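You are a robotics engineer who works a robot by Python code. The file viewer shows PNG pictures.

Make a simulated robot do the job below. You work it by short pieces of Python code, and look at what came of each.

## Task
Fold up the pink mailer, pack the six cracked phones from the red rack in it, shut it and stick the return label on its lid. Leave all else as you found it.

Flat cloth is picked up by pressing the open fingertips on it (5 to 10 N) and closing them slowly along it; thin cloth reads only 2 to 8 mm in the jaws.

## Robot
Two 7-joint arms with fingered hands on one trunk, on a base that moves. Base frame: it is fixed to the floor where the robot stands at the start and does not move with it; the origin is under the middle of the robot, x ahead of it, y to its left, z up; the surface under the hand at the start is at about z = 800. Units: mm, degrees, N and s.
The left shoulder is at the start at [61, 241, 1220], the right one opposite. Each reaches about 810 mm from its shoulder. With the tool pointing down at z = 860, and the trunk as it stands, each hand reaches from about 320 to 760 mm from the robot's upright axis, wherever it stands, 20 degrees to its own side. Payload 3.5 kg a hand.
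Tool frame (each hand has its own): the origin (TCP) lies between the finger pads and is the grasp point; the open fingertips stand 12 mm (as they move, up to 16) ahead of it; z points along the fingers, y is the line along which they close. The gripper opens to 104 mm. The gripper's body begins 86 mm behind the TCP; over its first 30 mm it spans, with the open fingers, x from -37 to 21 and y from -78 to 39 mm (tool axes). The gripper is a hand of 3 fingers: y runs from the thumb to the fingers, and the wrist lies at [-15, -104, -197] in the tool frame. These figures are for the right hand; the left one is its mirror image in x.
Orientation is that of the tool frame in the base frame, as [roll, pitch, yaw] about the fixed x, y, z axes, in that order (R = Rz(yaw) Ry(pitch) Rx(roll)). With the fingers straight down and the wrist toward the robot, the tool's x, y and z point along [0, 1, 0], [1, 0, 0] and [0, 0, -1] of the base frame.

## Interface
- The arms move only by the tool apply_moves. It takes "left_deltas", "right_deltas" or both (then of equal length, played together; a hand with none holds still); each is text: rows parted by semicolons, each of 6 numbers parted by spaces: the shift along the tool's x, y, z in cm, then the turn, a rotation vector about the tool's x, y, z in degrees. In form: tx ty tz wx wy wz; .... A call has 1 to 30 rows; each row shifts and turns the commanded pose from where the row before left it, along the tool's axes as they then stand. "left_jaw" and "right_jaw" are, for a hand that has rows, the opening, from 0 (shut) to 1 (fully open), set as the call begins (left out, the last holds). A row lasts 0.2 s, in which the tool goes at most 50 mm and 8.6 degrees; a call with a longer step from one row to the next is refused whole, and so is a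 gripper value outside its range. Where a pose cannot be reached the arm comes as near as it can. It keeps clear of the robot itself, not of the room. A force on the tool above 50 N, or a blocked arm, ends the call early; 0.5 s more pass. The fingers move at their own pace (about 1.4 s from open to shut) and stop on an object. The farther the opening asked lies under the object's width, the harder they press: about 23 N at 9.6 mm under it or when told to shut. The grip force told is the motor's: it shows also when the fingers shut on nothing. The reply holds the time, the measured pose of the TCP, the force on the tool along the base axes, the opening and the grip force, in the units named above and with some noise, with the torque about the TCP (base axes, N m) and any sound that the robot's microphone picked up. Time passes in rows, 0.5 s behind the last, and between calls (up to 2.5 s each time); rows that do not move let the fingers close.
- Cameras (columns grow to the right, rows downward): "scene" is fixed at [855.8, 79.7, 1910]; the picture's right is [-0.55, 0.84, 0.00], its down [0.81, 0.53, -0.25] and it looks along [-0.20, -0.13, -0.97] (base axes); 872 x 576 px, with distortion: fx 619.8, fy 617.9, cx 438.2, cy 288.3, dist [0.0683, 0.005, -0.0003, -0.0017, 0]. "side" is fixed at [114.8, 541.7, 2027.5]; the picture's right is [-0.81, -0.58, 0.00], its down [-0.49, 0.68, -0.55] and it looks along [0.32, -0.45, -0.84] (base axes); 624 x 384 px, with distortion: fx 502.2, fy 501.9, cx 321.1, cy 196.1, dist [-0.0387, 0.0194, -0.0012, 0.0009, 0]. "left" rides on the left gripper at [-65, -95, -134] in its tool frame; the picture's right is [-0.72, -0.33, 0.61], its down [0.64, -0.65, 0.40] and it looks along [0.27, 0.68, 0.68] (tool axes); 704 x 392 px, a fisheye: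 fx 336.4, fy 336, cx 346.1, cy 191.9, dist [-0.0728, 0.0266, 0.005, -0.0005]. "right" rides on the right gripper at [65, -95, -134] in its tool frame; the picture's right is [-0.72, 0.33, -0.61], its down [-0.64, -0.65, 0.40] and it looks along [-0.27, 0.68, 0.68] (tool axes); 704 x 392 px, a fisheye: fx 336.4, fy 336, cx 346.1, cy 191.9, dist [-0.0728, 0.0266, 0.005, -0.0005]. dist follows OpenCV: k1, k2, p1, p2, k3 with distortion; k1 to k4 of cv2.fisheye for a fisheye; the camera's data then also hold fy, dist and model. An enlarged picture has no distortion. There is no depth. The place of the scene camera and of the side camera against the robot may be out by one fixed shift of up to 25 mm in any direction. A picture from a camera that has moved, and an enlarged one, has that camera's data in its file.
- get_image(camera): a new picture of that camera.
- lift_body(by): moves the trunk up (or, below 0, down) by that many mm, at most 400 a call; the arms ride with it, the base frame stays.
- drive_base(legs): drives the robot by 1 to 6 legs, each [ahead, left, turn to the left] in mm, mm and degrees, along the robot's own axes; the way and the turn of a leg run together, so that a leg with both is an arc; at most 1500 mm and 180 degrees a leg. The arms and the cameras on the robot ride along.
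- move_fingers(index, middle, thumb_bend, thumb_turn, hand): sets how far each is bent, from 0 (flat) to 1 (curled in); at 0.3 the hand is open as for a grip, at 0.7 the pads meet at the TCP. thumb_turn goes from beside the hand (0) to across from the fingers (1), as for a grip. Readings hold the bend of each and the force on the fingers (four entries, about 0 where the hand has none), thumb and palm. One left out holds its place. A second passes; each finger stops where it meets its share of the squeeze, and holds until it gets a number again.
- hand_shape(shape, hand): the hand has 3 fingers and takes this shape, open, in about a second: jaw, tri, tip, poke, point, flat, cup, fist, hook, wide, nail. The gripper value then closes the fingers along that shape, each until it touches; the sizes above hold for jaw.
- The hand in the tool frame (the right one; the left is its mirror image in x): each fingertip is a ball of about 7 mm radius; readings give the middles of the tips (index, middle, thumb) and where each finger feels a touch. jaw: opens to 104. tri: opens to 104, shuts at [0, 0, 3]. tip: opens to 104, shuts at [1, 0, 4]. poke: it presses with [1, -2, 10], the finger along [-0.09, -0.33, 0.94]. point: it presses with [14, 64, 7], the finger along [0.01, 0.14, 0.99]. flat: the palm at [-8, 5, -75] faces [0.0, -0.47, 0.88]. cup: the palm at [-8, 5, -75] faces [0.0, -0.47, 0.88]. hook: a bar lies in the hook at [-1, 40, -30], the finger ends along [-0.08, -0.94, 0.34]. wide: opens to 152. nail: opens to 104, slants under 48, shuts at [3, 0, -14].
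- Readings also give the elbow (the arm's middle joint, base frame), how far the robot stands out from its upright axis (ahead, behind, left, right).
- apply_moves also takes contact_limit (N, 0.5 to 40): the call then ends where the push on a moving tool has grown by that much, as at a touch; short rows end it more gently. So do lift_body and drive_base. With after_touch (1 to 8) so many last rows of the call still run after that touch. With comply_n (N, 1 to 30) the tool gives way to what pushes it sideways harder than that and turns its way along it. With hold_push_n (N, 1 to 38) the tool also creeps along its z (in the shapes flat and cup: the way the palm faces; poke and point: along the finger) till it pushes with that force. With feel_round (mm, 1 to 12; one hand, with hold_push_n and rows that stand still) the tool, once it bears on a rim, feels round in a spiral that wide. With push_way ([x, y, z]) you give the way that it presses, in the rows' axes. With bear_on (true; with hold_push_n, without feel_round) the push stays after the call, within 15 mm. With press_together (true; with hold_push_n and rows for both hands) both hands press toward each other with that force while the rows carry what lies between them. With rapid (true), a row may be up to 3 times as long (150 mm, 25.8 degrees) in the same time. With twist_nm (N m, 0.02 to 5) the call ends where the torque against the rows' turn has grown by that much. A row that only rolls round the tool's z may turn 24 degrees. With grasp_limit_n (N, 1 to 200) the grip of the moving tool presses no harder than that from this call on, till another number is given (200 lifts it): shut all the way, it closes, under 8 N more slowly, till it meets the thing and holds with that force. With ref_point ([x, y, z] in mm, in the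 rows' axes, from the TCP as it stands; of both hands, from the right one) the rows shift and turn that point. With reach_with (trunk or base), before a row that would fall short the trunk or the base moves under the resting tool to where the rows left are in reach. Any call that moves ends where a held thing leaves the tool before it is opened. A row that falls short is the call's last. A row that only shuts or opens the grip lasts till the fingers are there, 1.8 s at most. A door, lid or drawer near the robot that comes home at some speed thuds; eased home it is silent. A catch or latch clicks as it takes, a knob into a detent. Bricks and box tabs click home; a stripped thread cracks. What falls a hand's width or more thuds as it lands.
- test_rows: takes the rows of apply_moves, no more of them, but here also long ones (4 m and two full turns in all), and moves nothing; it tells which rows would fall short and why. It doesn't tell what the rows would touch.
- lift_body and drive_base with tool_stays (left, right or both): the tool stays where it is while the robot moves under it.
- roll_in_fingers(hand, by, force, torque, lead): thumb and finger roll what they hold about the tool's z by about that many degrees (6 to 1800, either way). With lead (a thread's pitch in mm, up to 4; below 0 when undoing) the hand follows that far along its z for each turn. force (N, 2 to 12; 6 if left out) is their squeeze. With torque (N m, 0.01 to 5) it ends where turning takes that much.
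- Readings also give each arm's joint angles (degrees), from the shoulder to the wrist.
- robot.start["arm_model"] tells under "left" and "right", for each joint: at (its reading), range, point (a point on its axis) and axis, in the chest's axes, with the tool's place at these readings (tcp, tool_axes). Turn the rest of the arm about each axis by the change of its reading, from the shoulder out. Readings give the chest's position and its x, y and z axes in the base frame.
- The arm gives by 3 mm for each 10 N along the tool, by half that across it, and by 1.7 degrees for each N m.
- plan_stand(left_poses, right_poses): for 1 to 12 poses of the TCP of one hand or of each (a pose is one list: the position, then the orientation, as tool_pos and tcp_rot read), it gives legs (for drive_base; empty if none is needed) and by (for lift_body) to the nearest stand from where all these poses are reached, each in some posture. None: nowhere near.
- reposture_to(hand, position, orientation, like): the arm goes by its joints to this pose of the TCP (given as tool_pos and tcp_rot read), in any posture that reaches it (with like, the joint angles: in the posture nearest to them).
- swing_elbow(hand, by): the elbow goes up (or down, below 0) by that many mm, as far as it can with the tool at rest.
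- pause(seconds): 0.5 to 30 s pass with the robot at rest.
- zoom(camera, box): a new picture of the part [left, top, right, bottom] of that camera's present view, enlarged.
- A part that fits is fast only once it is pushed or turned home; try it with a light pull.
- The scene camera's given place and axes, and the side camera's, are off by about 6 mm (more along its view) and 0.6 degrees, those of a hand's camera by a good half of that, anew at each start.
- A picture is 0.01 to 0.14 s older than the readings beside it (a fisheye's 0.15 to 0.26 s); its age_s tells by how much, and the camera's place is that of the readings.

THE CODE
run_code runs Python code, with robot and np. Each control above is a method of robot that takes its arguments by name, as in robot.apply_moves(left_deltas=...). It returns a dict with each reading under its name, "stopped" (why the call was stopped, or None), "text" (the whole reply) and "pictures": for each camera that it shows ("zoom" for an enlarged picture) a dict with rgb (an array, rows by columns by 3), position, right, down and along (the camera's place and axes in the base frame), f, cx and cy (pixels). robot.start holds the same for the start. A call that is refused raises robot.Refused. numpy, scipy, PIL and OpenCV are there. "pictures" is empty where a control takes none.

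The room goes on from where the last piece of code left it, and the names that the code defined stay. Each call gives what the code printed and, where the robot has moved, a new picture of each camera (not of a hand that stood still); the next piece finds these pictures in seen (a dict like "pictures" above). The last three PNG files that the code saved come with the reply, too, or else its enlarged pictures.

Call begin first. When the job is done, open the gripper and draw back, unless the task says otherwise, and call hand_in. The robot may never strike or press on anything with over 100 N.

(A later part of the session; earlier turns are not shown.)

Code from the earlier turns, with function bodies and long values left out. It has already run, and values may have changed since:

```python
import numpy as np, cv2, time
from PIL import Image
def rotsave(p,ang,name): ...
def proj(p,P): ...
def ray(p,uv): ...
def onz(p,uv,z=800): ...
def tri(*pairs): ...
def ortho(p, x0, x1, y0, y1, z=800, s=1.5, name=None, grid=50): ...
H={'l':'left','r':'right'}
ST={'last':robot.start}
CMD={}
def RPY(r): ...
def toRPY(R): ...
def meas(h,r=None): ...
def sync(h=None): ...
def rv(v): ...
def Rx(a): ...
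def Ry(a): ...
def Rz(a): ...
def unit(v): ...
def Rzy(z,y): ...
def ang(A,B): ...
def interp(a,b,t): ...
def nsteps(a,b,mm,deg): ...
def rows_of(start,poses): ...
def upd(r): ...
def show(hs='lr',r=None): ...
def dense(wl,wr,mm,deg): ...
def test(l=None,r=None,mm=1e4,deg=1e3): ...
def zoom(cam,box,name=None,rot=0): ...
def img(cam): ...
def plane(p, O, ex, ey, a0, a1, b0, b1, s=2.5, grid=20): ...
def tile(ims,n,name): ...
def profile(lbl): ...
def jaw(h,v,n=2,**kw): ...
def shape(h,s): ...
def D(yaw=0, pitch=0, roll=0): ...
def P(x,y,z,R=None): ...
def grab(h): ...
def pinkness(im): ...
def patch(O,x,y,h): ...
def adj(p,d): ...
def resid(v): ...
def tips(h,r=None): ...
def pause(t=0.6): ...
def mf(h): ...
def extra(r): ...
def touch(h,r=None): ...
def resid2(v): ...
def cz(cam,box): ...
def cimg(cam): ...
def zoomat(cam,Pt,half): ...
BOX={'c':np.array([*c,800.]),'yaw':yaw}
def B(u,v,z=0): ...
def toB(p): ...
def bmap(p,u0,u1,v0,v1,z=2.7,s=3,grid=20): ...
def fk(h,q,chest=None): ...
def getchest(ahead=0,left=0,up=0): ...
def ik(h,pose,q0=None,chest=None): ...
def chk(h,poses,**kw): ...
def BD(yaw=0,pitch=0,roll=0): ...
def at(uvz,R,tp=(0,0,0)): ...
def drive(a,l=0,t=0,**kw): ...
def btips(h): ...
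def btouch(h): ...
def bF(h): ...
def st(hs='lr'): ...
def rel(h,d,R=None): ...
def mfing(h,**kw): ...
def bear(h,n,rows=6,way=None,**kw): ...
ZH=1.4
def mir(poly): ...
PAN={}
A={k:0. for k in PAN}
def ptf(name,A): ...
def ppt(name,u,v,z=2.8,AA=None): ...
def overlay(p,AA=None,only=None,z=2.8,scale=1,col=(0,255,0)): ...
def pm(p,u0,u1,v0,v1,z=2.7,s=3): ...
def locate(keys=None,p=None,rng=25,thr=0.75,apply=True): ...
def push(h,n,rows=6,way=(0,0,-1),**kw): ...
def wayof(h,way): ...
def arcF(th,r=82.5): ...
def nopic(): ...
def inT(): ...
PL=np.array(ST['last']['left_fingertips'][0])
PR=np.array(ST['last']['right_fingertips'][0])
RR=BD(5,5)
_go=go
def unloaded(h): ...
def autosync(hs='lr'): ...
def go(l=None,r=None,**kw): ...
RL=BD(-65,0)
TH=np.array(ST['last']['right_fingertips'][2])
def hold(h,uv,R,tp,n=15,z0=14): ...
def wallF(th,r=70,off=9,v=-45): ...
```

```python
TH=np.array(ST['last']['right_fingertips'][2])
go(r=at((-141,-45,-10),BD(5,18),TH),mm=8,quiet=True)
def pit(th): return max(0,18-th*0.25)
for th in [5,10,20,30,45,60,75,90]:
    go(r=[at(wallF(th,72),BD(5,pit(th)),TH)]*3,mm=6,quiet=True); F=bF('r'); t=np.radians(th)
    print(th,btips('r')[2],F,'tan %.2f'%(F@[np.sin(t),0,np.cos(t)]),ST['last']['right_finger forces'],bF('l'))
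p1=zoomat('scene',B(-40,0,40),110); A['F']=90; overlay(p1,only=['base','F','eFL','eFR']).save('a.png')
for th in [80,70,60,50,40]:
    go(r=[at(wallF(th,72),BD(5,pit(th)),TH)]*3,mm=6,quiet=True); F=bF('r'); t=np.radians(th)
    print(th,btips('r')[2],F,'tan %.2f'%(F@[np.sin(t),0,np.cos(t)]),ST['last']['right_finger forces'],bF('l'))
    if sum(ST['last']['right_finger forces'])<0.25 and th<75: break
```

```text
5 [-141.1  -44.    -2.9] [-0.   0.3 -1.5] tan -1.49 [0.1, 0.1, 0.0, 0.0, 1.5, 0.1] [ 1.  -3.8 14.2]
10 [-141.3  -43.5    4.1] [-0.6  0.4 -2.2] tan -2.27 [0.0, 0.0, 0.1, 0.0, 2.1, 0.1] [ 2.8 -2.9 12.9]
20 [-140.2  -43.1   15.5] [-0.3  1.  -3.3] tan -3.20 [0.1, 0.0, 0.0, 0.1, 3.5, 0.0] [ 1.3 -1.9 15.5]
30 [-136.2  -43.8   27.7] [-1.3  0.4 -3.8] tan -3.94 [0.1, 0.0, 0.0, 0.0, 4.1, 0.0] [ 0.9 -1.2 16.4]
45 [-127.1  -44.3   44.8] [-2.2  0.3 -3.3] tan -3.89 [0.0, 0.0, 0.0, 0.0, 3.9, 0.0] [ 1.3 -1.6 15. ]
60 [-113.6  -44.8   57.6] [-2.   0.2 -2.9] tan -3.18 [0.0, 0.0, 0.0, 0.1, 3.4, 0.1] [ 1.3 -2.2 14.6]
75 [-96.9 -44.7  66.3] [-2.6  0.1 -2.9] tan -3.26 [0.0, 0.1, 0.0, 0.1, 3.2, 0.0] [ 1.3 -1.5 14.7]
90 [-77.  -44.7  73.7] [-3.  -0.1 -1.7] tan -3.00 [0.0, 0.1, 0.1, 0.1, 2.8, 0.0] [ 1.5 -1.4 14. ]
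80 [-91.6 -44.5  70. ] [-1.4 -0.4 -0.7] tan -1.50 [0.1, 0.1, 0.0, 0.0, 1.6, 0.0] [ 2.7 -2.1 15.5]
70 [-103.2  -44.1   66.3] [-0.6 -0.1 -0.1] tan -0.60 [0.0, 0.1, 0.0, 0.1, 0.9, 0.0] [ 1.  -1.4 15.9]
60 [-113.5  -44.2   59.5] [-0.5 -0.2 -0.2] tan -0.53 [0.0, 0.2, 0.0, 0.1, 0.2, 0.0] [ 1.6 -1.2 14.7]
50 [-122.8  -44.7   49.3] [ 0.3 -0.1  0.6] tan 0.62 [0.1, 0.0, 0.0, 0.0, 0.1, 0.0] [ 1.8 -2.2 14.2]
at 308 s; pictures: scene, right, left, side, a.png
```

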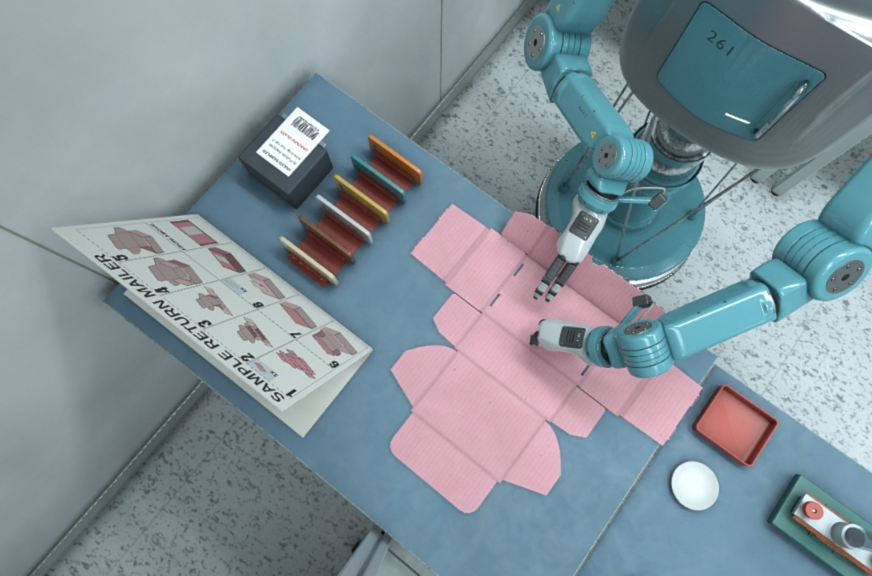

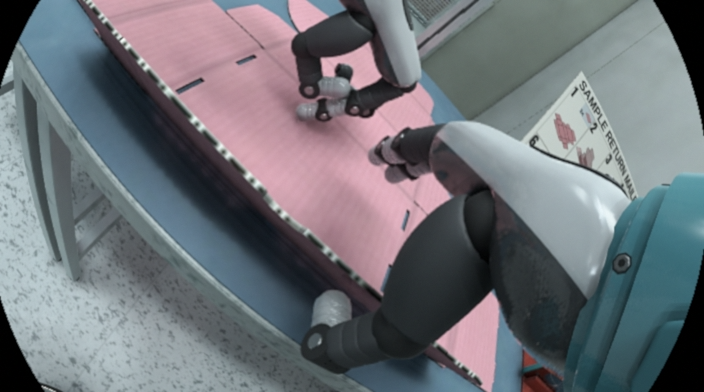

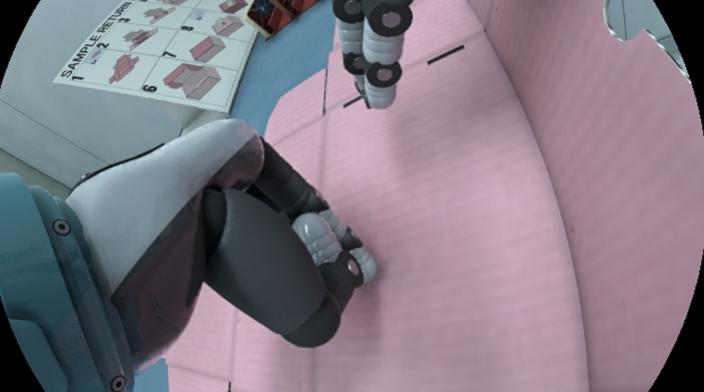

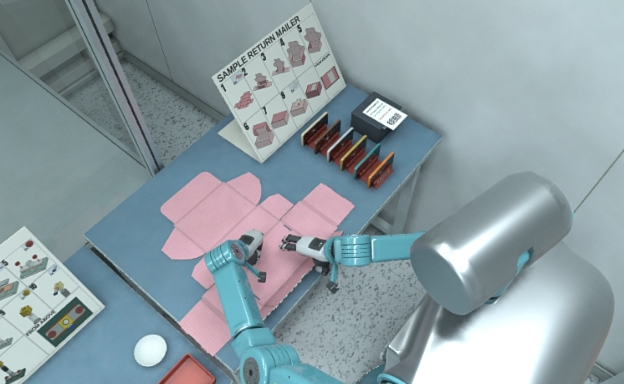

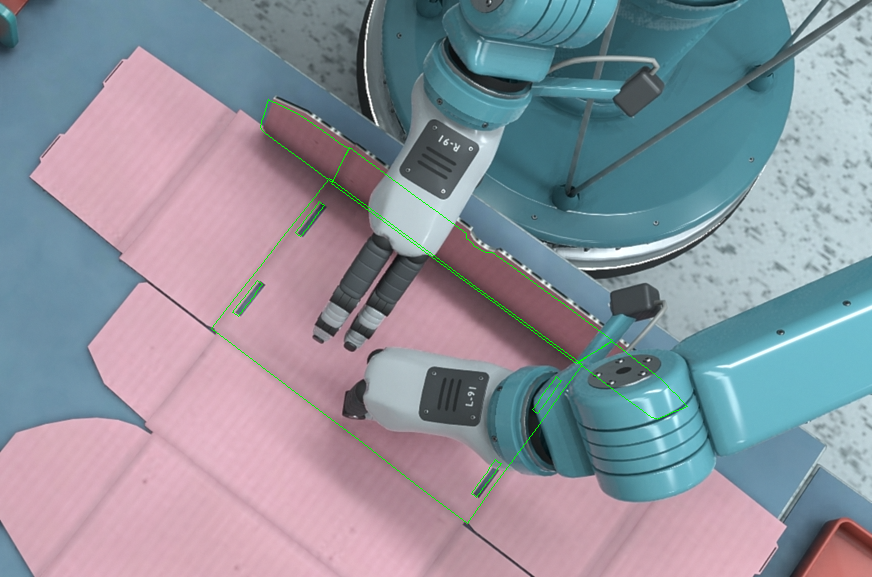

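```python
def edgeimg(p,sig=1.2):
    f=cv2.GaussianBlur(np.log(p['rgb'].astype(np.float32)+8),(0,0),sig)
    gx=cv2.Sobel(f,cv2.CV_32F,1,0); gy=cv2.Sobel(f,cv2.CV_32F,0,1); return gx,gy
def escore(p,G,segs,AA):
    tot=0;n=0
    for name,a,b in segs:
        best=0
        sc=[]
        for z in (0,2.8):
            P3=np.array([B(*ppt(name,*(np.array(a)+(np.array(b)-np.array(a))*t),z,AA)) for t in (0.05,0.95)]); P3=np.linspace(P3[0],P3[1],25)
            if ((P3-p['position'])@p['along']).min()<5: continue
            uv=proj(p,P3); d=np.gradient(uv,axis=0); nrm=np.stack([-d[:,1],d[:,0]],1)/np.maximum(np.linalg.norm(d,axis=1,keepdims=True),1e-6)
            m=uv.astype(np.float32)[None]; gx=cv2.remap(G[0],m[...,0],m[...,1],cv2.INTER_LINEAR)[0]; gy=cv2.remap(G[1],m[...,0],m[...,1],cv2.INTER_LINEAR)[0]
            g=np.linalg.norm(gx*nrm[:,:1]+gy*nrm[:,1:],axis=1); sc.append(np.minimum(g,0.8).mean())
        if sc: tot+=np.mean(sc)*np.hypot(a[0]-b[0],a[1]-b[1]); n+=np.hypot(a[0]-b[0],a[1]-b[1])
    return tot/max(n,1)
def segs_of(*names):
    out=[]
    for n in names:
        par,hp,ax,poly=PAN[n]; k=0 if ax[0]==0 else 1
        for a,b in zip(poly,poly[1:]+poly[:1]):
            if abs(a[k]-hp[k])<0.1 and abs(b[k]-hp[k])<0.1: continue
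            kids=[c for c in PAN if PAN[c][0]==n]
            if any(abs(a[0 if PAN[c][2][0]==0 else 1]-PAN[c][1][0 if PAN[c][2][0]==0 else 1])<0.1 and abs(b[0 if PAN[c][2][0]==0 else 1]-PAN[c][1][0 if PAN[c][2][0]==0 else 1])<0.1 for c in kids): continue
            if np.hypot(a[0]-b[0],a[1]-b[1])>10: out.append((n,a,b))
    return out
def scan(key,lo,hi,pics,names=None,step=0.5,apply=True):
    segs=segs_of(*(names or [key])); Gs=[edgeimg(p) for p in pics]; xs=np.arange(lo,hi,step); S=[]
    for x in xs:
        AA=dict(A); AA[key]=x; S.append([escore(p,G,segs,AA) for p,G in zip(pics,Gs)])
    S=np.array(S); best=xs[S.sum(1).argmax()]
    print(key,'=',best,'each',[(float(xs[S[:,i].argmax()]),round(float(S[:,i].max()),2)) for i in range(len(pics))])
    if apply: A[key]=float(best)
    return best
def views(uvz,hs=80,hd=70): return [zoomat('scene',B(*uvz),hs),zoomat('side',B(*uvz),hd)]
V=views((-80,0,40),110,80); scan('F',40,80,V,['F','eFL','eFR'])
go(r=[at(wallF(th,72),BD(5,pit(th)),TH) for th in [60,75,90,100,110,119]],mm=6,quiet=True); print(bF('r'),btips('r')[2],btouch('r'))
V=views((-60,0,40),110,80); scan('F',100,135,V,['F','eFL','eFR'])
go(r=[at(wallF(th,72),BD(5,pit(th)),TH) for th in [110,100,90,80,70]],mm=6,quiet=True)
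V=views((-70,0,40),110,80); scan('F',70,110,V,['F','eFL','eFR'])
pause(15); V=views((-70,0,40),110,80); scan('F',70,110,V,['F','eFL','eFR'])
tile([overlay(p,only=['base','F','eFL','eFR']) for p in V],2,'a.png')
```

```text
F = 54.5 each [(54.5, 0.49), (54.5, 0.6)]
[-3.2 -0.3  0.5] [-42.6 -45.4  69. ] [None, None, array([-38.6, -47.9,  61. ])]
F = 118.0 each [(118.0, 0.44), (119.0, 0.39)]
F = 76.5 each [(77.0, 0.54), (76.5, 0.51)]
F = 76.5 each [(76.5, 0.52), (76.5, 0.51)]
at 331 s; pictures: scene, right, side, a.png
```

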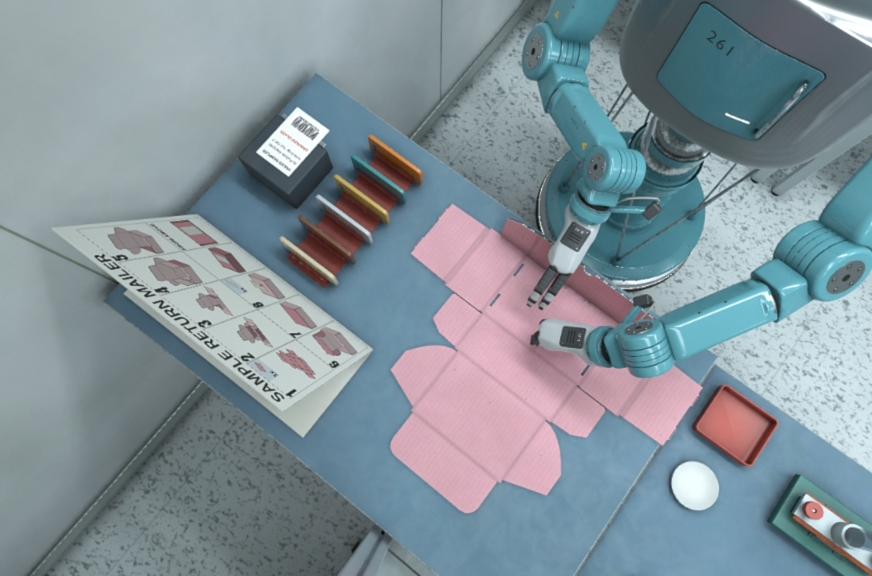

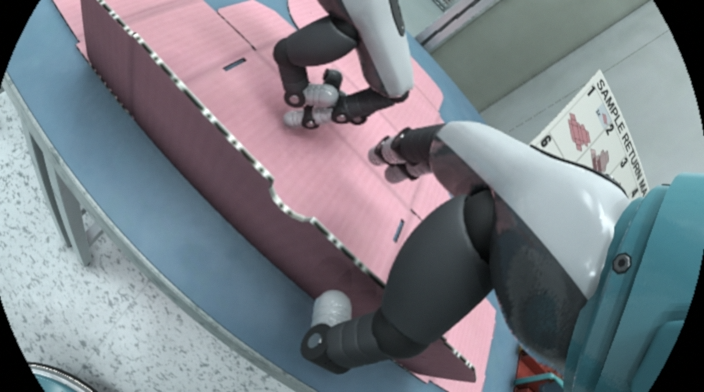

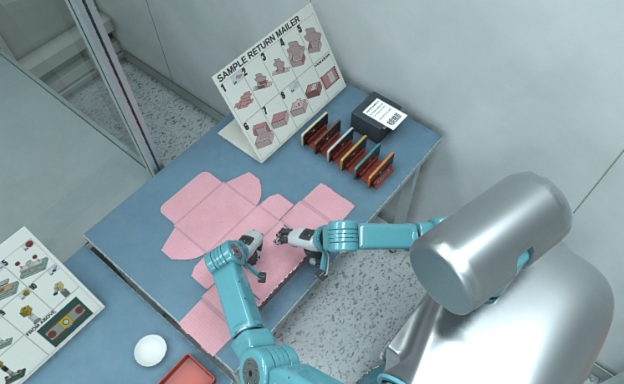

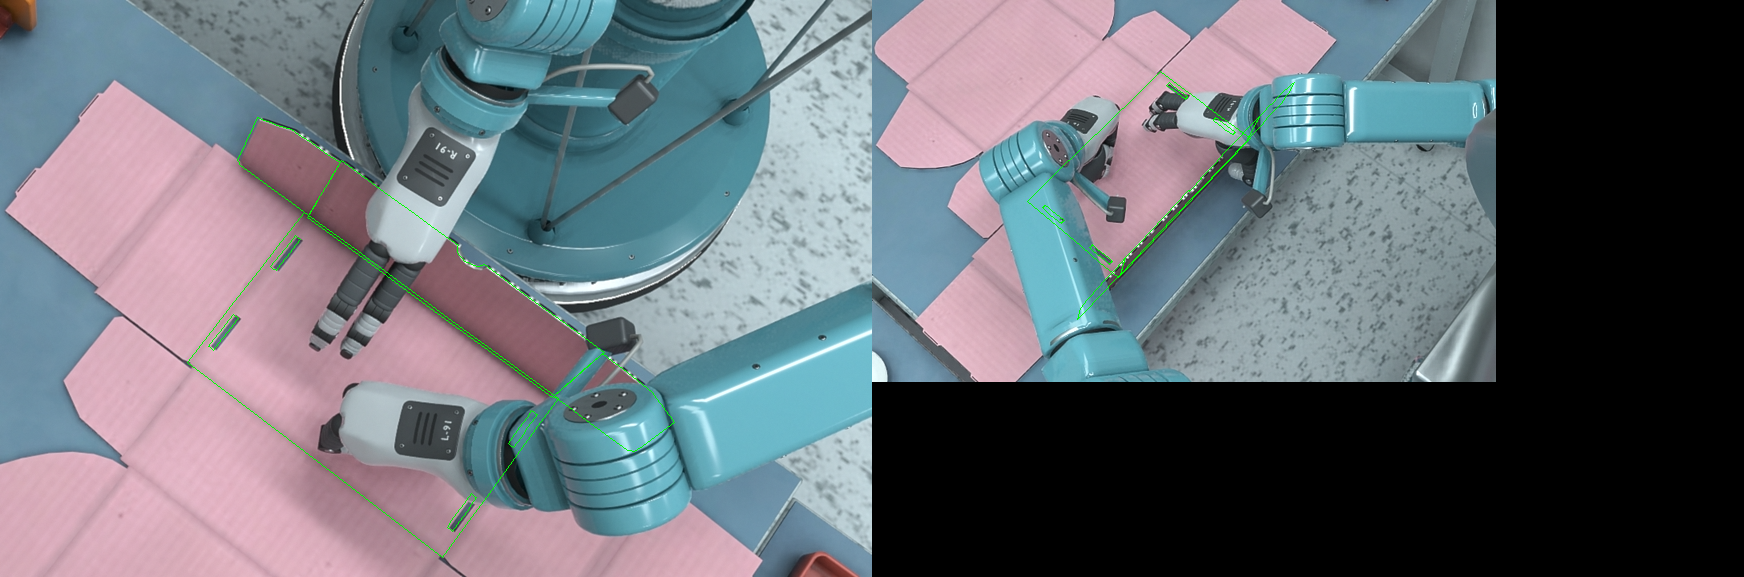

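```python
def pit(th): return max(0,18-th*0.25)
go(r=at(wallF(70,72,v=-65),BD(0,0),TH),quiet=True)
go(r=[at(wallF(th,72,v=-65),BD(0,0),TH) for th in [80,90,100,110,120,128,135]],mm=6,quiet=True); print(bF('r'),btips('r'),btouch('r'),bF('l'))
V=views((-60,0,40),110,80); scan('F',115,150,V,['F','eFL','eFR'])
go(r=[at(wallF(th,72,v=-65),BD(0,0),TH) for th in [125,110,100,90,78]],mm=6,quiet=True)
V=views((-70,0,40),110,80); scan('F',70,110,V,['F','eFL','eFR']); nopic()
```

```text
[-5.7 -0.6  1.3] [[ 84.8 -56.9  54.6]
 [ 89.3 -77.4  49.4]
 [-25.2 -64.9  59.9]] [None, None, array([-21.7, -68.2,  52.1])] [ 1.2 -1.5 13.5]
F = 132.5 each [(133.0, 0.35), (136.5, 0.33)]
F = 89.5 each [(90.5, 0.51), (71.5, 0.45)]
at 339 s; pictures: scene, right, side, n.png
```

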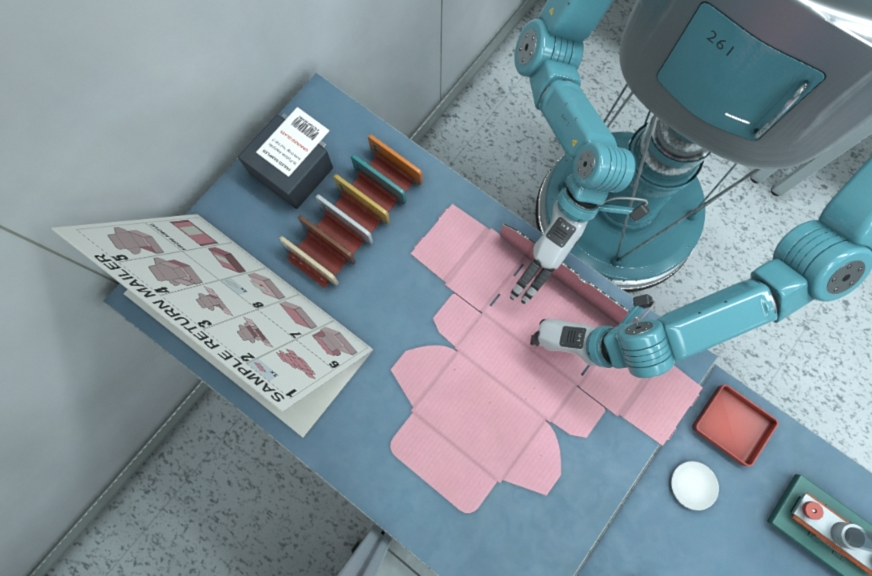

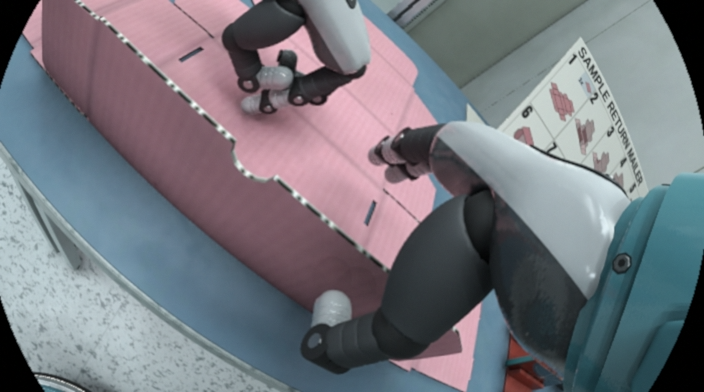

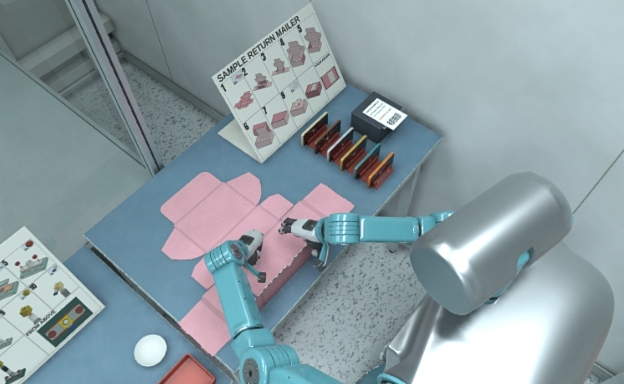

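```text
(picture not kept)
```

```python
go(r=[rel('r',(-10,0,40)),at((-80,-60,150),BD(0,0))],quiet=True)
go(l=[rel('l',(0,0,30)),at((0,120,150),BD(-50,0))],quiet=True); sync()
locate(['s1','s3','s4','s2','R1','L1','R3','L3','t1','t2','d1','d2'],rng=8)
def HO(dh,npalm,dt=(0,0.75,0.66)):
    e1=unit(dt); e2=np.array([0,-e1[2],e1[1]]); T=np.stack([e1,e2,np.cross(e1,e2)],1)
    w1=unit(dh); w2=np.asarray(npalm,float); w2=unit(w2-w1*(w2@w1)); W=np.stack([w1,w2,np.cross(w1,w2)],1)
    return Rz(BOX['yaw'])@W@T.T
def chest_at(x,y,hd,up=0):
    r=ST['last']; x0,y0,h0=r['robot x, y, heading']; cp,cR=getchest(); Q=Rz(hd-h0)
    return np.array([x,y,up])+Q@(cp-[x0,y0,0]),Q@cR
def chk(h,poses,stand=None,q=None,every=1):
    if isinstance(poses,tuple): poses=[poses]
    ch=chest_at(*stand) if stand else getchest()
    for i,ps in enumerate(poses):
        q,e,a=ik(h,ps,q,ch); pts=fk(h,q,ch)[2]
        if i%every==0 or e>2: print(h,np.round(toB(ps[0])).astype(int),'err %.0f %.0f'%(e,a),'q',np.round(q).astype(int),'elbow',np.round(toB(pts[3])).astype(int),'wrist',np.round(toB(pts[5])).astype(int))
FLT=np.array([-1,100,-21.])
def wallK(th,r=125,off=9,v=135):
    t=np.radians(th); return (69.3+r*np.cos(t)+off*np.sin(t),v,ZH+r*np.sin(t)-off*np.cos(t))
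def nK(th): t=np.radians(th); return (-np.sin(t),0,np.cos(t))
for stand in [(80,165,-15,-50),(110,165,-20,-80)]:
    print(stand)
    chk('l',[at(wallK(th),HO((du,-0.93,-0.36),nK(ph)),FLT) for th,ph,du in [(90,90,0),(50,70,0.1),(8,40,0.15),(8,0,0.15),(90,90,0),(135,110,0)]],stand)
    chk('r',[at((-69,0,55),BD(0)),at((-69,0,140),BD(0)),at((20,10,12),BD(45)),at((40,-205,12),BD(45,20))],stand)
nopic()
```

```text
moved [-0.29, 0.67, -0.14] {'s1': 0.1, 's3': 0.2, 's4': 0.2, 's2': 0.7, 'R1': 0.2, 'L1': 0.6, 'R3': 0.2, 'L3': 0.2, 't1': 0.6, 't2': 0.5, 'd1': 0.6, 'd2': 0.3}
(80, 165, -15, -50)
l [ -4 192 148] err 0 0 q [  32   43   -6   75  113 -101   11] elbow [-203  393  182] wrist [ 76 392 209]
l [ 73 175 135] err 0 0 q [ 45  36 -12  51 108 -99  18] elbow [-155  355  196] wrist [122 390 175]
l [133 162  87] err 4 2 q [ 60  27 -15  11 104 -97  24] elbow [-105  303  231] wrist [131 384 103]
l [189 162 108] err 1 1 q [ 61  27 -12  11 107 -92  68] elbow [-102  300  236] wrist [136 380 110]
l [ -4 192 148] err 0 0 q [  32   39    0   75  107 -106   13] elbow [-201  378  170] wrist [ 76 392 209]
l [-90 202  93] err 0 0 q [   9   38   12   95  105 -103   -5] elbow [-287  393  137] wrist [-10 393 179]
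r [-69   0  55] err 0 0 q [  42   -2  -68  109    1 -105   60] elbow [-259 -253  132] wrist [-173  -15  252]
r [-69   0 140] err 0 0 q [  62   -3  -70  113   21 -115   72] elbow [-191 -262  207] wrist [-173  -15  337]
r [20 10 12] err 0 0 q [ 58   5 -71  83  41 -62  16] elbow [-206 -301  191] wrist [-43 -75 209]
r [  40 -205   12] err 0 0 q [ 45  40 -56  93  73 -34 -24] elbow [-314 -460  187] wrist [ -66 -333  162]
(110, 165, -20, -80)
l [ -4 192 148] err 0 0 q [  15   46   13   91  116 -102   20] elbow [-196  404  141] wrist [ 76 392 209]
l [ 73 175 135] err 0 0 q [ 27  42   5  74 111 -98  30] elbow [-156  377  142] wrist [122 390 175]
l [133 162  87] err 0 0 q [ 33  37   0  55 110 -93  46] elbow [-134  346  136] wrist [140 385  98]
l [189 162 108] err 0 0 q [ 31  38   0  59 115 -84  90] elbow [-139  351  136] wrist [138 380 109]
l [ -4 192 148] err 0 0 q [  16   42   17   91  112 -106   22] elbow [-193  389  128] wrist [ 76 392 209]
l [-90 202  93] err 0 0 q [  -3   34   30  108  107 -108    2] elbow [-278  384   97] wrist [-10 393 179]
r [-69   0  55] err 0 0 q [  44   -7  -70  113    2 -111   59] elbow [-242 -246  110] wrist [-173  -15  252]
r [-69   0 140] err 0 0 q [  73   -6  -76  116   34 -115   82] elbow [-156 -273  230] wrist [-173  -15  337]
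r [20 10 12] err 0 0 q [ 67   4 -81  89  46 -61  24] elbow [-179 -319  195] wrist [-43 -75 209]
r [  40 -205   12] err 0 0 q [ 58  42 -72  99  73 -29 -14] elbow [-299 -484  197] wrist [ -66 -333  162]
at 342 s; pictures: scene, right, left, side, n.png
```

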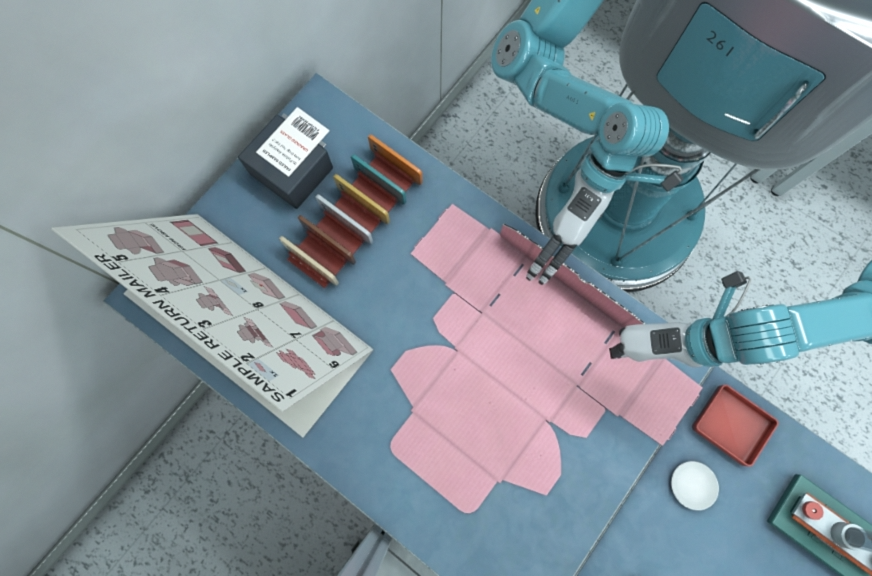

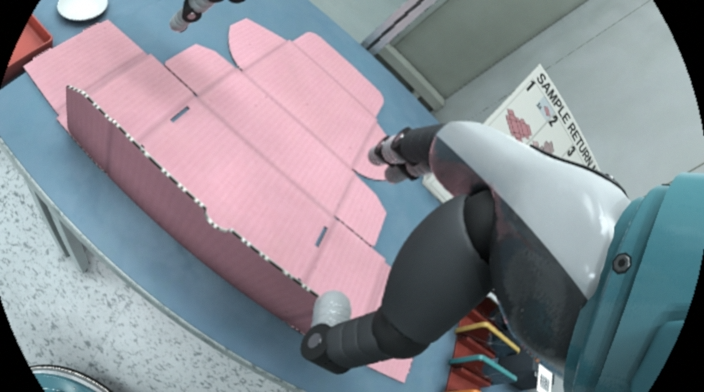

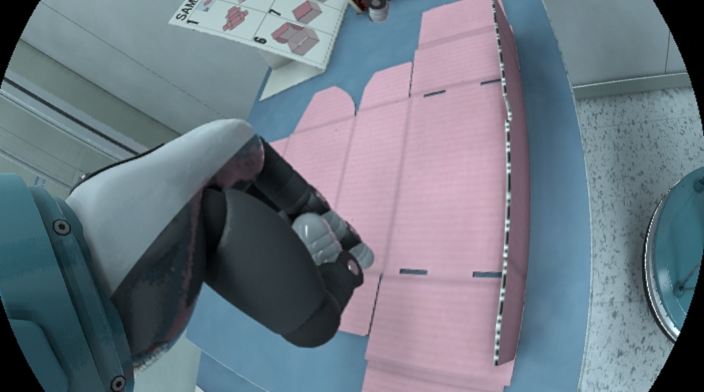

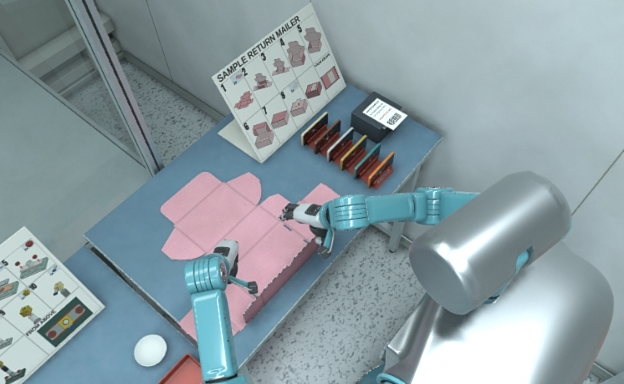

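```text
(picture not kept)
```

```python
sd=zoomat('side',[800,520,820],80)
print('neighbour card corner',toB(onz(cimg('side'),(104,308),800)),toB(onz(cimg('side'),(30,384),800)))
go(l=at((-60,200,200),BD(-30,0)),r=at((-140,-60,170),BD(10,10)),quiet=True)
r=upd(robot.drive_base(legs=[[112,8,0],[0,0,-14]])); sync(); print(r['robot x, y, heading'],r['stopped'],extra(r))
r=upd(robot.lift_body(by=-50)); sync(); print(r['stopped'],extra(r)); st(); show()
shape('r','jaw'); jaw('r',0.4); shape('l','flat')
nopic()
```

```text
neighbour card corner [237.5 373.9   0. ] [217.2 603.6   0. ]
[111.6, 163.8, -18.0] None []
None []
l tcp [ 89.   85.5 149.9] tips [[87.6, 83.6, 146.6], [92.5, 95.0, 196.9], [82.9, 83.1, 190.6]] F [-0.3  0.3 -0.4] ff [0.1, 0.1, 0.1, 0.0, 0.1, 0.0] touch None
r tcp [ -48.  -147.7  118.9] tips [[28.0, -143.7, 140.8], [31.8, -164.6, 136.5], [-80.2, -144.0, 126.6]] F [0.9 0.3 0.4] ff [0.1, 0.0, 0.1, 0.0, 0.0, 0.1] touch None
l p [639.6 217.3 949.9] rpy [-180.     0.    41.3] F [-0.3  0.3 -0.4] w 0.0 gf 0.1 dcmd [0. 0. 0.] 0.0 ff [0.1, 0.1, 0.1, 0.0, 0.1, 0.0] q [ 47  47 -28 122  56 -85  17]
r p [484.3  -4.1 918.9] rpy [169.9   0.2  81.5] F [0.9 0.2 0.4] w 96.2 gf 0.0 dcmd [0. 0. 0.] 0.0 ff [0.1, 0.0, 0.1, 0.0, 0.0, 0.1] q [  26    5  -46  138  -13 -108   31]
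at 352 s; pictures: scene, right, left, side, n.png
```

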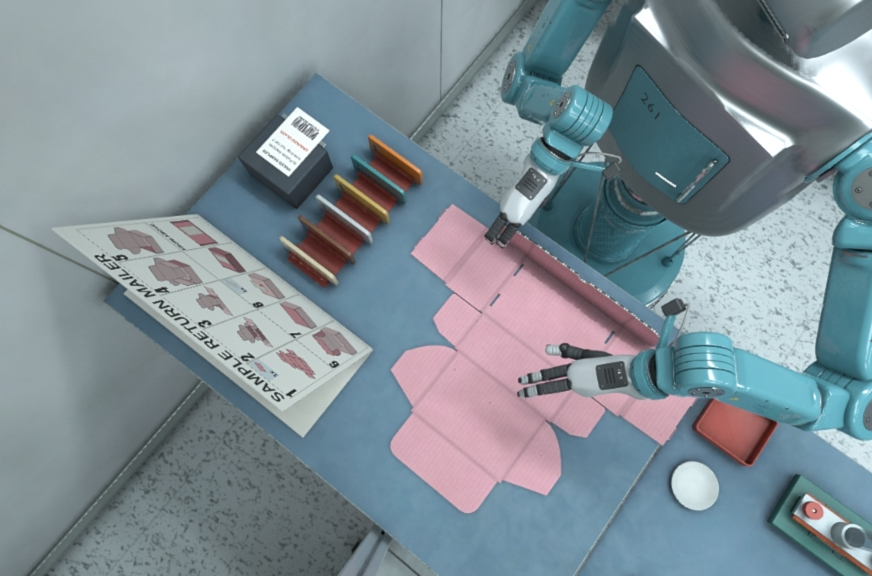

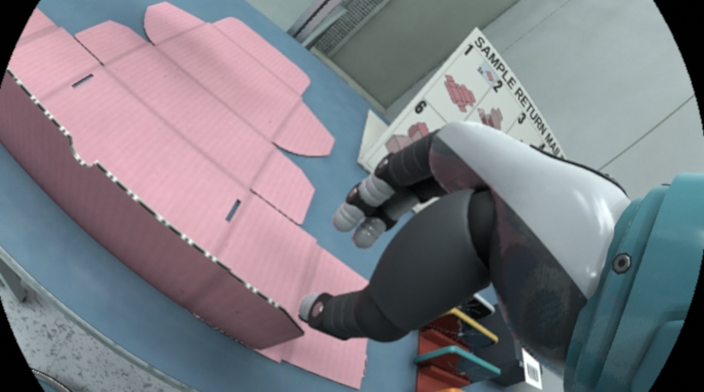

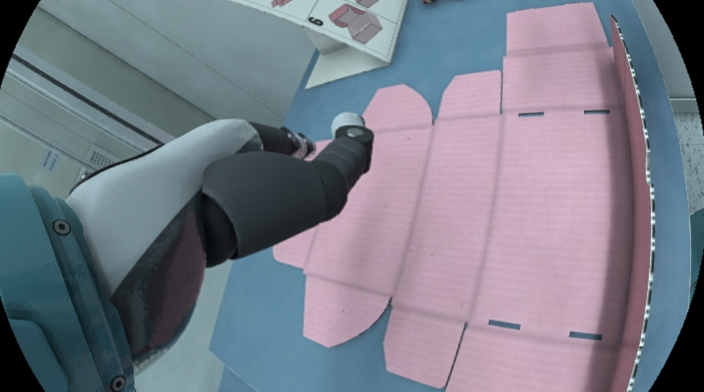

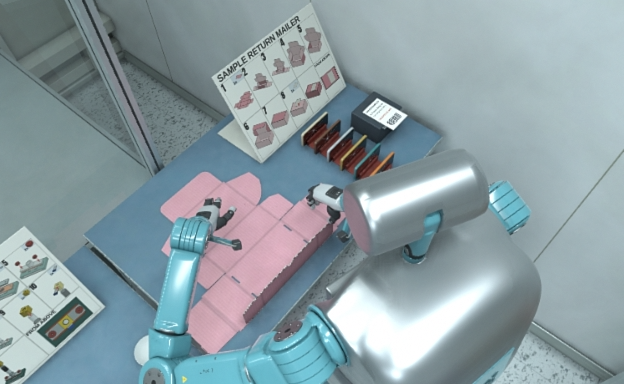

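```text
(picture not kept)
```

```python
pause(0.5); print(ST['last']['left_fingertips'],ST['last']['right_fingertips'])
FLT=np.mean(ST['last']['left_fingertips'][:2],axis=0)
def test(l=None,r=None,mm=40,deg=8):
    if isinstance(l,tuple): l=[l]
    if isinstance(r,tuple): r=[r]
    if l and r:
        n=max(len(l),len(r)); l=l+[l[-1]]*(n-len(l)); r=r+[r[-1]]*(n-len(r))
    Dn=dense(l,r,1e4,1e3); a={H[h]+'_deltas':rows_of(CMD[h],Dn[h]) for h in 'lr' if Dn[h]}
    res=robot.test_rows(**a); t=[x for x in res['text'].split('\n') if 'fingertips at' not in x]; print(t); return 'every row is in reach' in res['text']
Lp=[at((150,150,170),HO((0.4,-0.85,-0.35),nK(130)),FLT),at((170,200,120),HO((0.25,-0.9,-0.36),nK(70)),FLT),at((192,205,60),HO((0.22,-0.9,-0.37),nK(20)),FLT),at((192,205,22),HO((0.22,-0.9,-0.37),nK(20)),FLT)]
Rp=[at((-69.3,-3,125),BD(0,4)),at((-69.3,-3,100),BD(0,0))]
ok=test(l=Lp+[at((192,130,15),HO((0.22,-0.9,-0.37),nK(20)),FLT)],r=Rp+[at((-69.3,-3,55),BD(0,0)),at((-69.3,-3,135),BD(0,10))])
if ok: go(l=Lp,r=Rp); st()
```

```text
[[-11.3, 96.5, -25.0], [11.4, 105.9, -18.6], [-40.2, 56.7, -48.4]] [[6.1, 28.8, 3.8], [-11.2, 28.4, 3.6], [0.3, -29.5, 3.4]]
["right hand would fall short: row 4, 5 (row 4: the arm would meet the robot's body; short by 45.0 mm and 6.0 degrees; the last pose is in reach with the trunk moved by -100.0 mm; with reach_with the robot looks for a place from which the rows are in reach)"]
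at 352 s; pictures: scene, side
```

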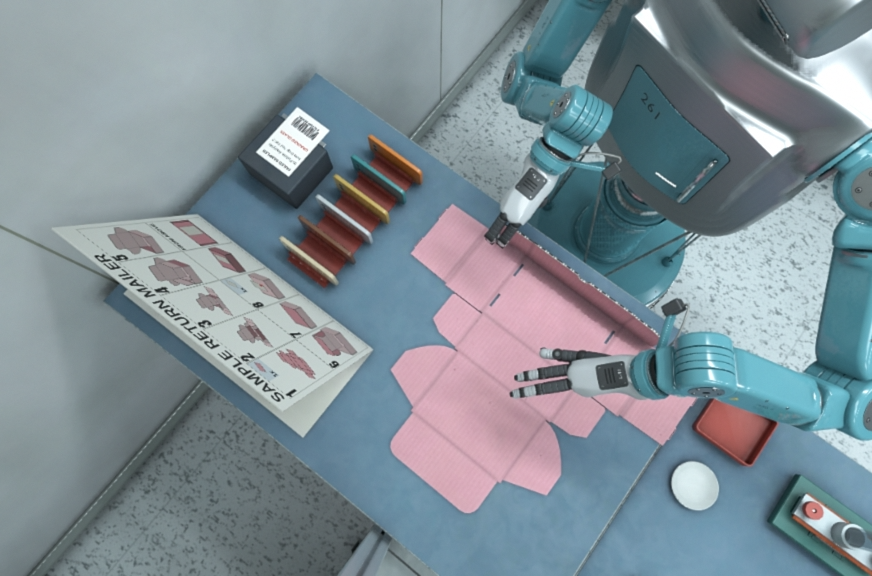

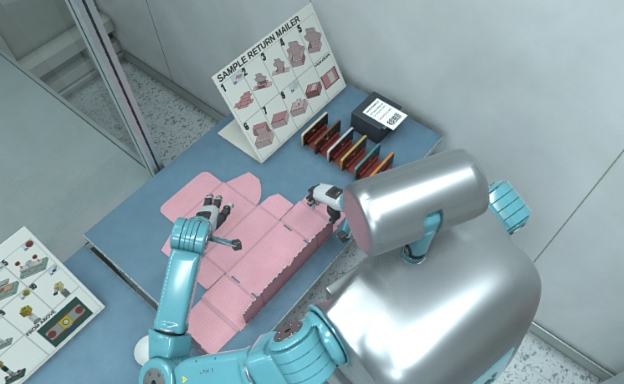

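```python
Rp=[at((-69.3,-20,125),BD(0,0,30)),at((-69.3,-20,105),BD(0,0,30))]
ok=test(l=Lp+[at((192,130,15),HO((0.22,-0.9,-0.37),nK(20)),FLT)],r=Rp+[at((-69.3,-3,55),BD(0,0,30)),at((-69.3,-3,135),BD(0,8,30))])
if ok:
    go(l=Lp,r=Rp); st()
    go(r=at((-69.3,-3,55),BD(0,0,30)),mm=10); st('r')
```

```text
['every row is in reach']
l p [716.4 350.  916.5] rpy [ -64.5   19.8 -179.3] F [0.2 0.3 0.8] w 0.0 gf 0.0 dcmd [-0.9 -1.4 -0.3] 0.2 ff [0.0, 0.1, 0.0, 0.0, 0.0, 0.0] q [ 32  48 -13  53 130 -85  60]
r p [472.1 124.7 907.1] rpy [180.  -29.7  85.1] F [ 0.8 -0.3 -0.2] w 42.2 gf 0.0 dcmd [-1.2 -0.2  2.1] 0.4 ff [0.0, 0.1, 0.0, 0.1, 0.0, 0.0] q [ 35  12 -57 132  14 -90  68]
l tcp [154.9 223.9 116.5] tips [[200.2, 209.1, 28.3], [181.8, 197.5, 15.2], [214.9, 247.7, 62.1]] F [0.2 0.3 0.8] ff [0.0, 0.1, 0.0, 0.0, 0.0, 0.0] touch None
r tcp [-70.5 -20.3 107.1] tips [[-41.7, -13.2, 106.8], [-42.2, -28.4, 98.4], [-100.0, -18.2, 104.3]] F [ 0.8 -0.2 -0.2] ff [0.0, 0.1, 0.0, 0.1, 0.0, 0.0] touch None
r p [475.2 141.7 854.2] rpy [180.  -30.4  85.7] F [-0.4 -0.1  0.4] w 42.2 gf 0.0 dcmd [ 0.5 -0.1 -0.8] 0.5 ff [0.0, 0.0, 0.1, 0.0, 0.0, 0.0] q [ 30  13 -61 125   9 -78  67]
r tcp [-68.8  -3.1  54.2] tips [[-40.0, 4.3, 54.0], [-40.3, -10.8, 45.4], [-98.3, -1.3, 51.4]] F [-0.4 -0.1  0.4] ff [0.0, 0.0, 0.1, 0.0, 0.0, 0.0] touch None
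at 360 s; pictures: scene, right, left, side
```

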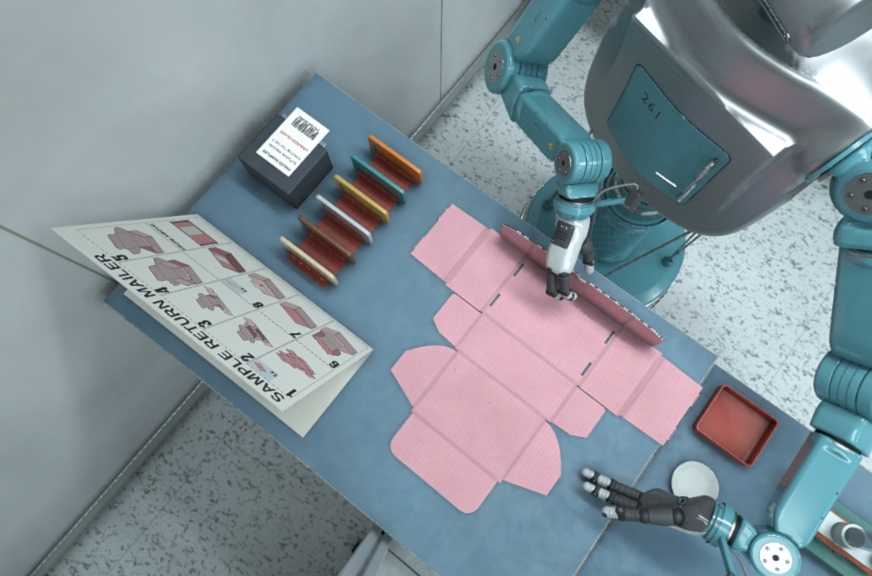

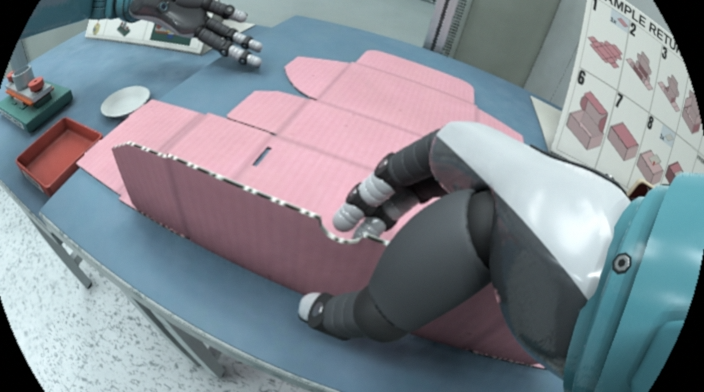

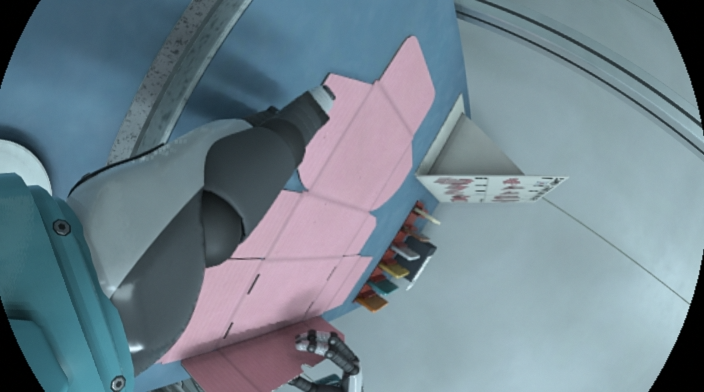

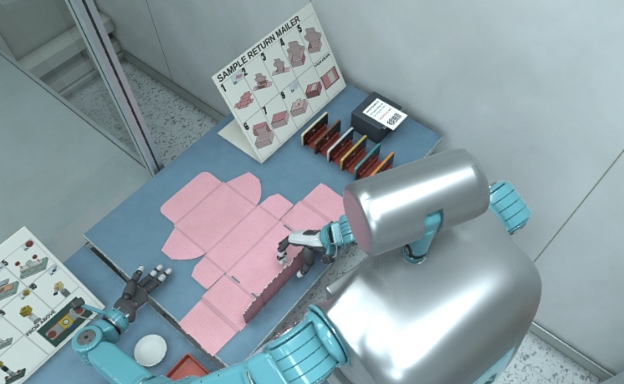

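```python
print('left cam',toB(cimg('left')['position']))
r=jaw('r',0,n=1,grasp_limit_n=12); r=pause(0.5); print(r['right_gripper_width'],r['right_gripper_force'],r['right_finger forces']); st('r')
go(r=at((-66,-3,135),BD(0,8,30)),mm=8,deg=2); st('r')
zoom('left',[200,20,500,320],'a.png')
```

```text
left cam [191.7 388.4 165.1]
0.3 11.6 [6.7, 4.5, 0.1, 0.1, 11.3, 0.0]
r tcp [-68.9  -3.   54.4] tips [[-62.7, 3.4, 55.4], [-62.1, -10.3, 44.9], [-75.9, -0.8, 51.6]] F [ 0.1  0.1 -0.2] ff [6.7, 4.5, 0.1, 0.1, 11.3, 0.0] touch [array([-67.2,   4.6,  53.8]), array([-67.2, -10.2,  45.9]), array([-70.5,  -1.5,  52.3])]
r p [478.7 141.1 935.1] rpy [171.8 -30.5  85.8] F [ 0.   0.  -0.8] w 0.4 gf 11.5 dcmd [ 0.7 -0.5  0.1] 0.6 ff [7.5, 3.8, 0.0, 0.1, 11.3, 0.1] q [ 34   7 -60 134   3 -92  69]
r tcp [-65.3  -3.4 135.1] tips [[-58.8, 3.4, 135.9], [-58.4, -10.9, 126.2], [-71.7, -0.8, 131.5]] F [ 0.   0.  -0.8] ff [7.5, 3.8, 0.0, 0.1, 11.3, 0.1] touch [array([-63.2,   2.7, 134.9]), array([-64.2, -10.8, 126.7]), array([-67.3,  -0.7, 131.1])]
at 365 s; pictures: scene, right, side, a.png
```

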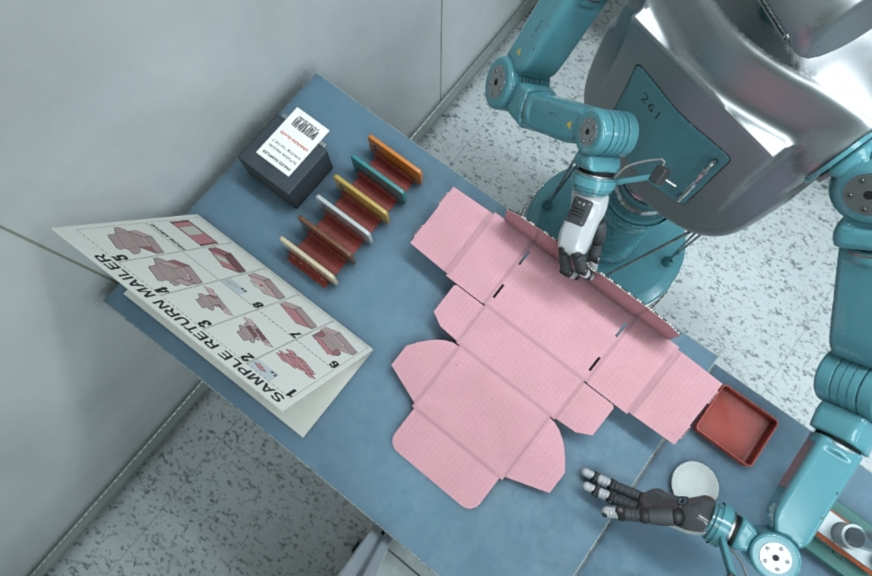

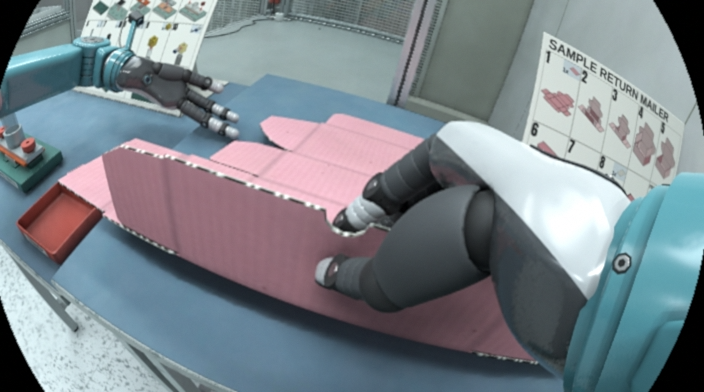

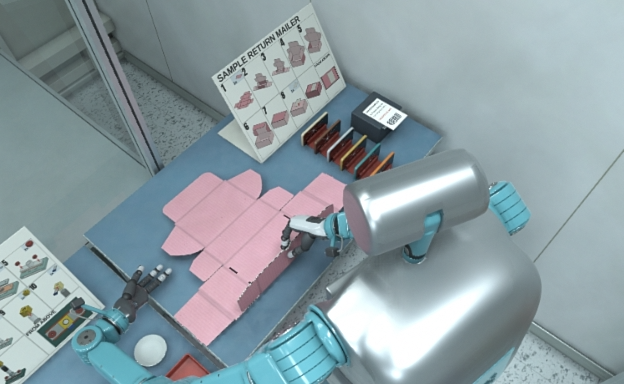

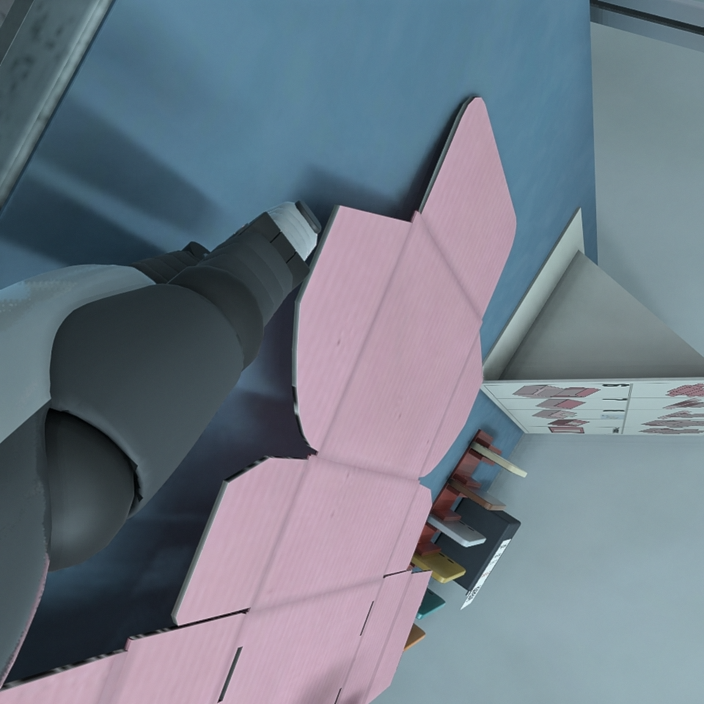

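```python
go(r=at((-62,-3,160),BD(0,12,30)),mm=8,deg=2,quiet=True); st('r')
pl=cz('left',[200,20,500,320]); ps=zoomat('scene',B(200,130,40),60)
tile([Image.fromarray(pl['rgb']),Image.fromarray(ps['rgb'])],2,'a.png')
```

```text
r tcp [-63.8  -3.7 160.7] tips [[-55.9, 2.9, 161.5], [-56.7, -11.4, 152.2], [-69.6, -0.8, 157.5]] F [-0.   0.1 -0.6] ff [7.5, 4.2, 0.1, 0.0, 11.7, 0.0] touch [array([-61.8,   1.9, 162.9]), array([-62.7, -12.2, 154. ]), array([-65.3,  -1.7, 157. ])]
at 366 s; pictures: scene, right, side, a.png
```

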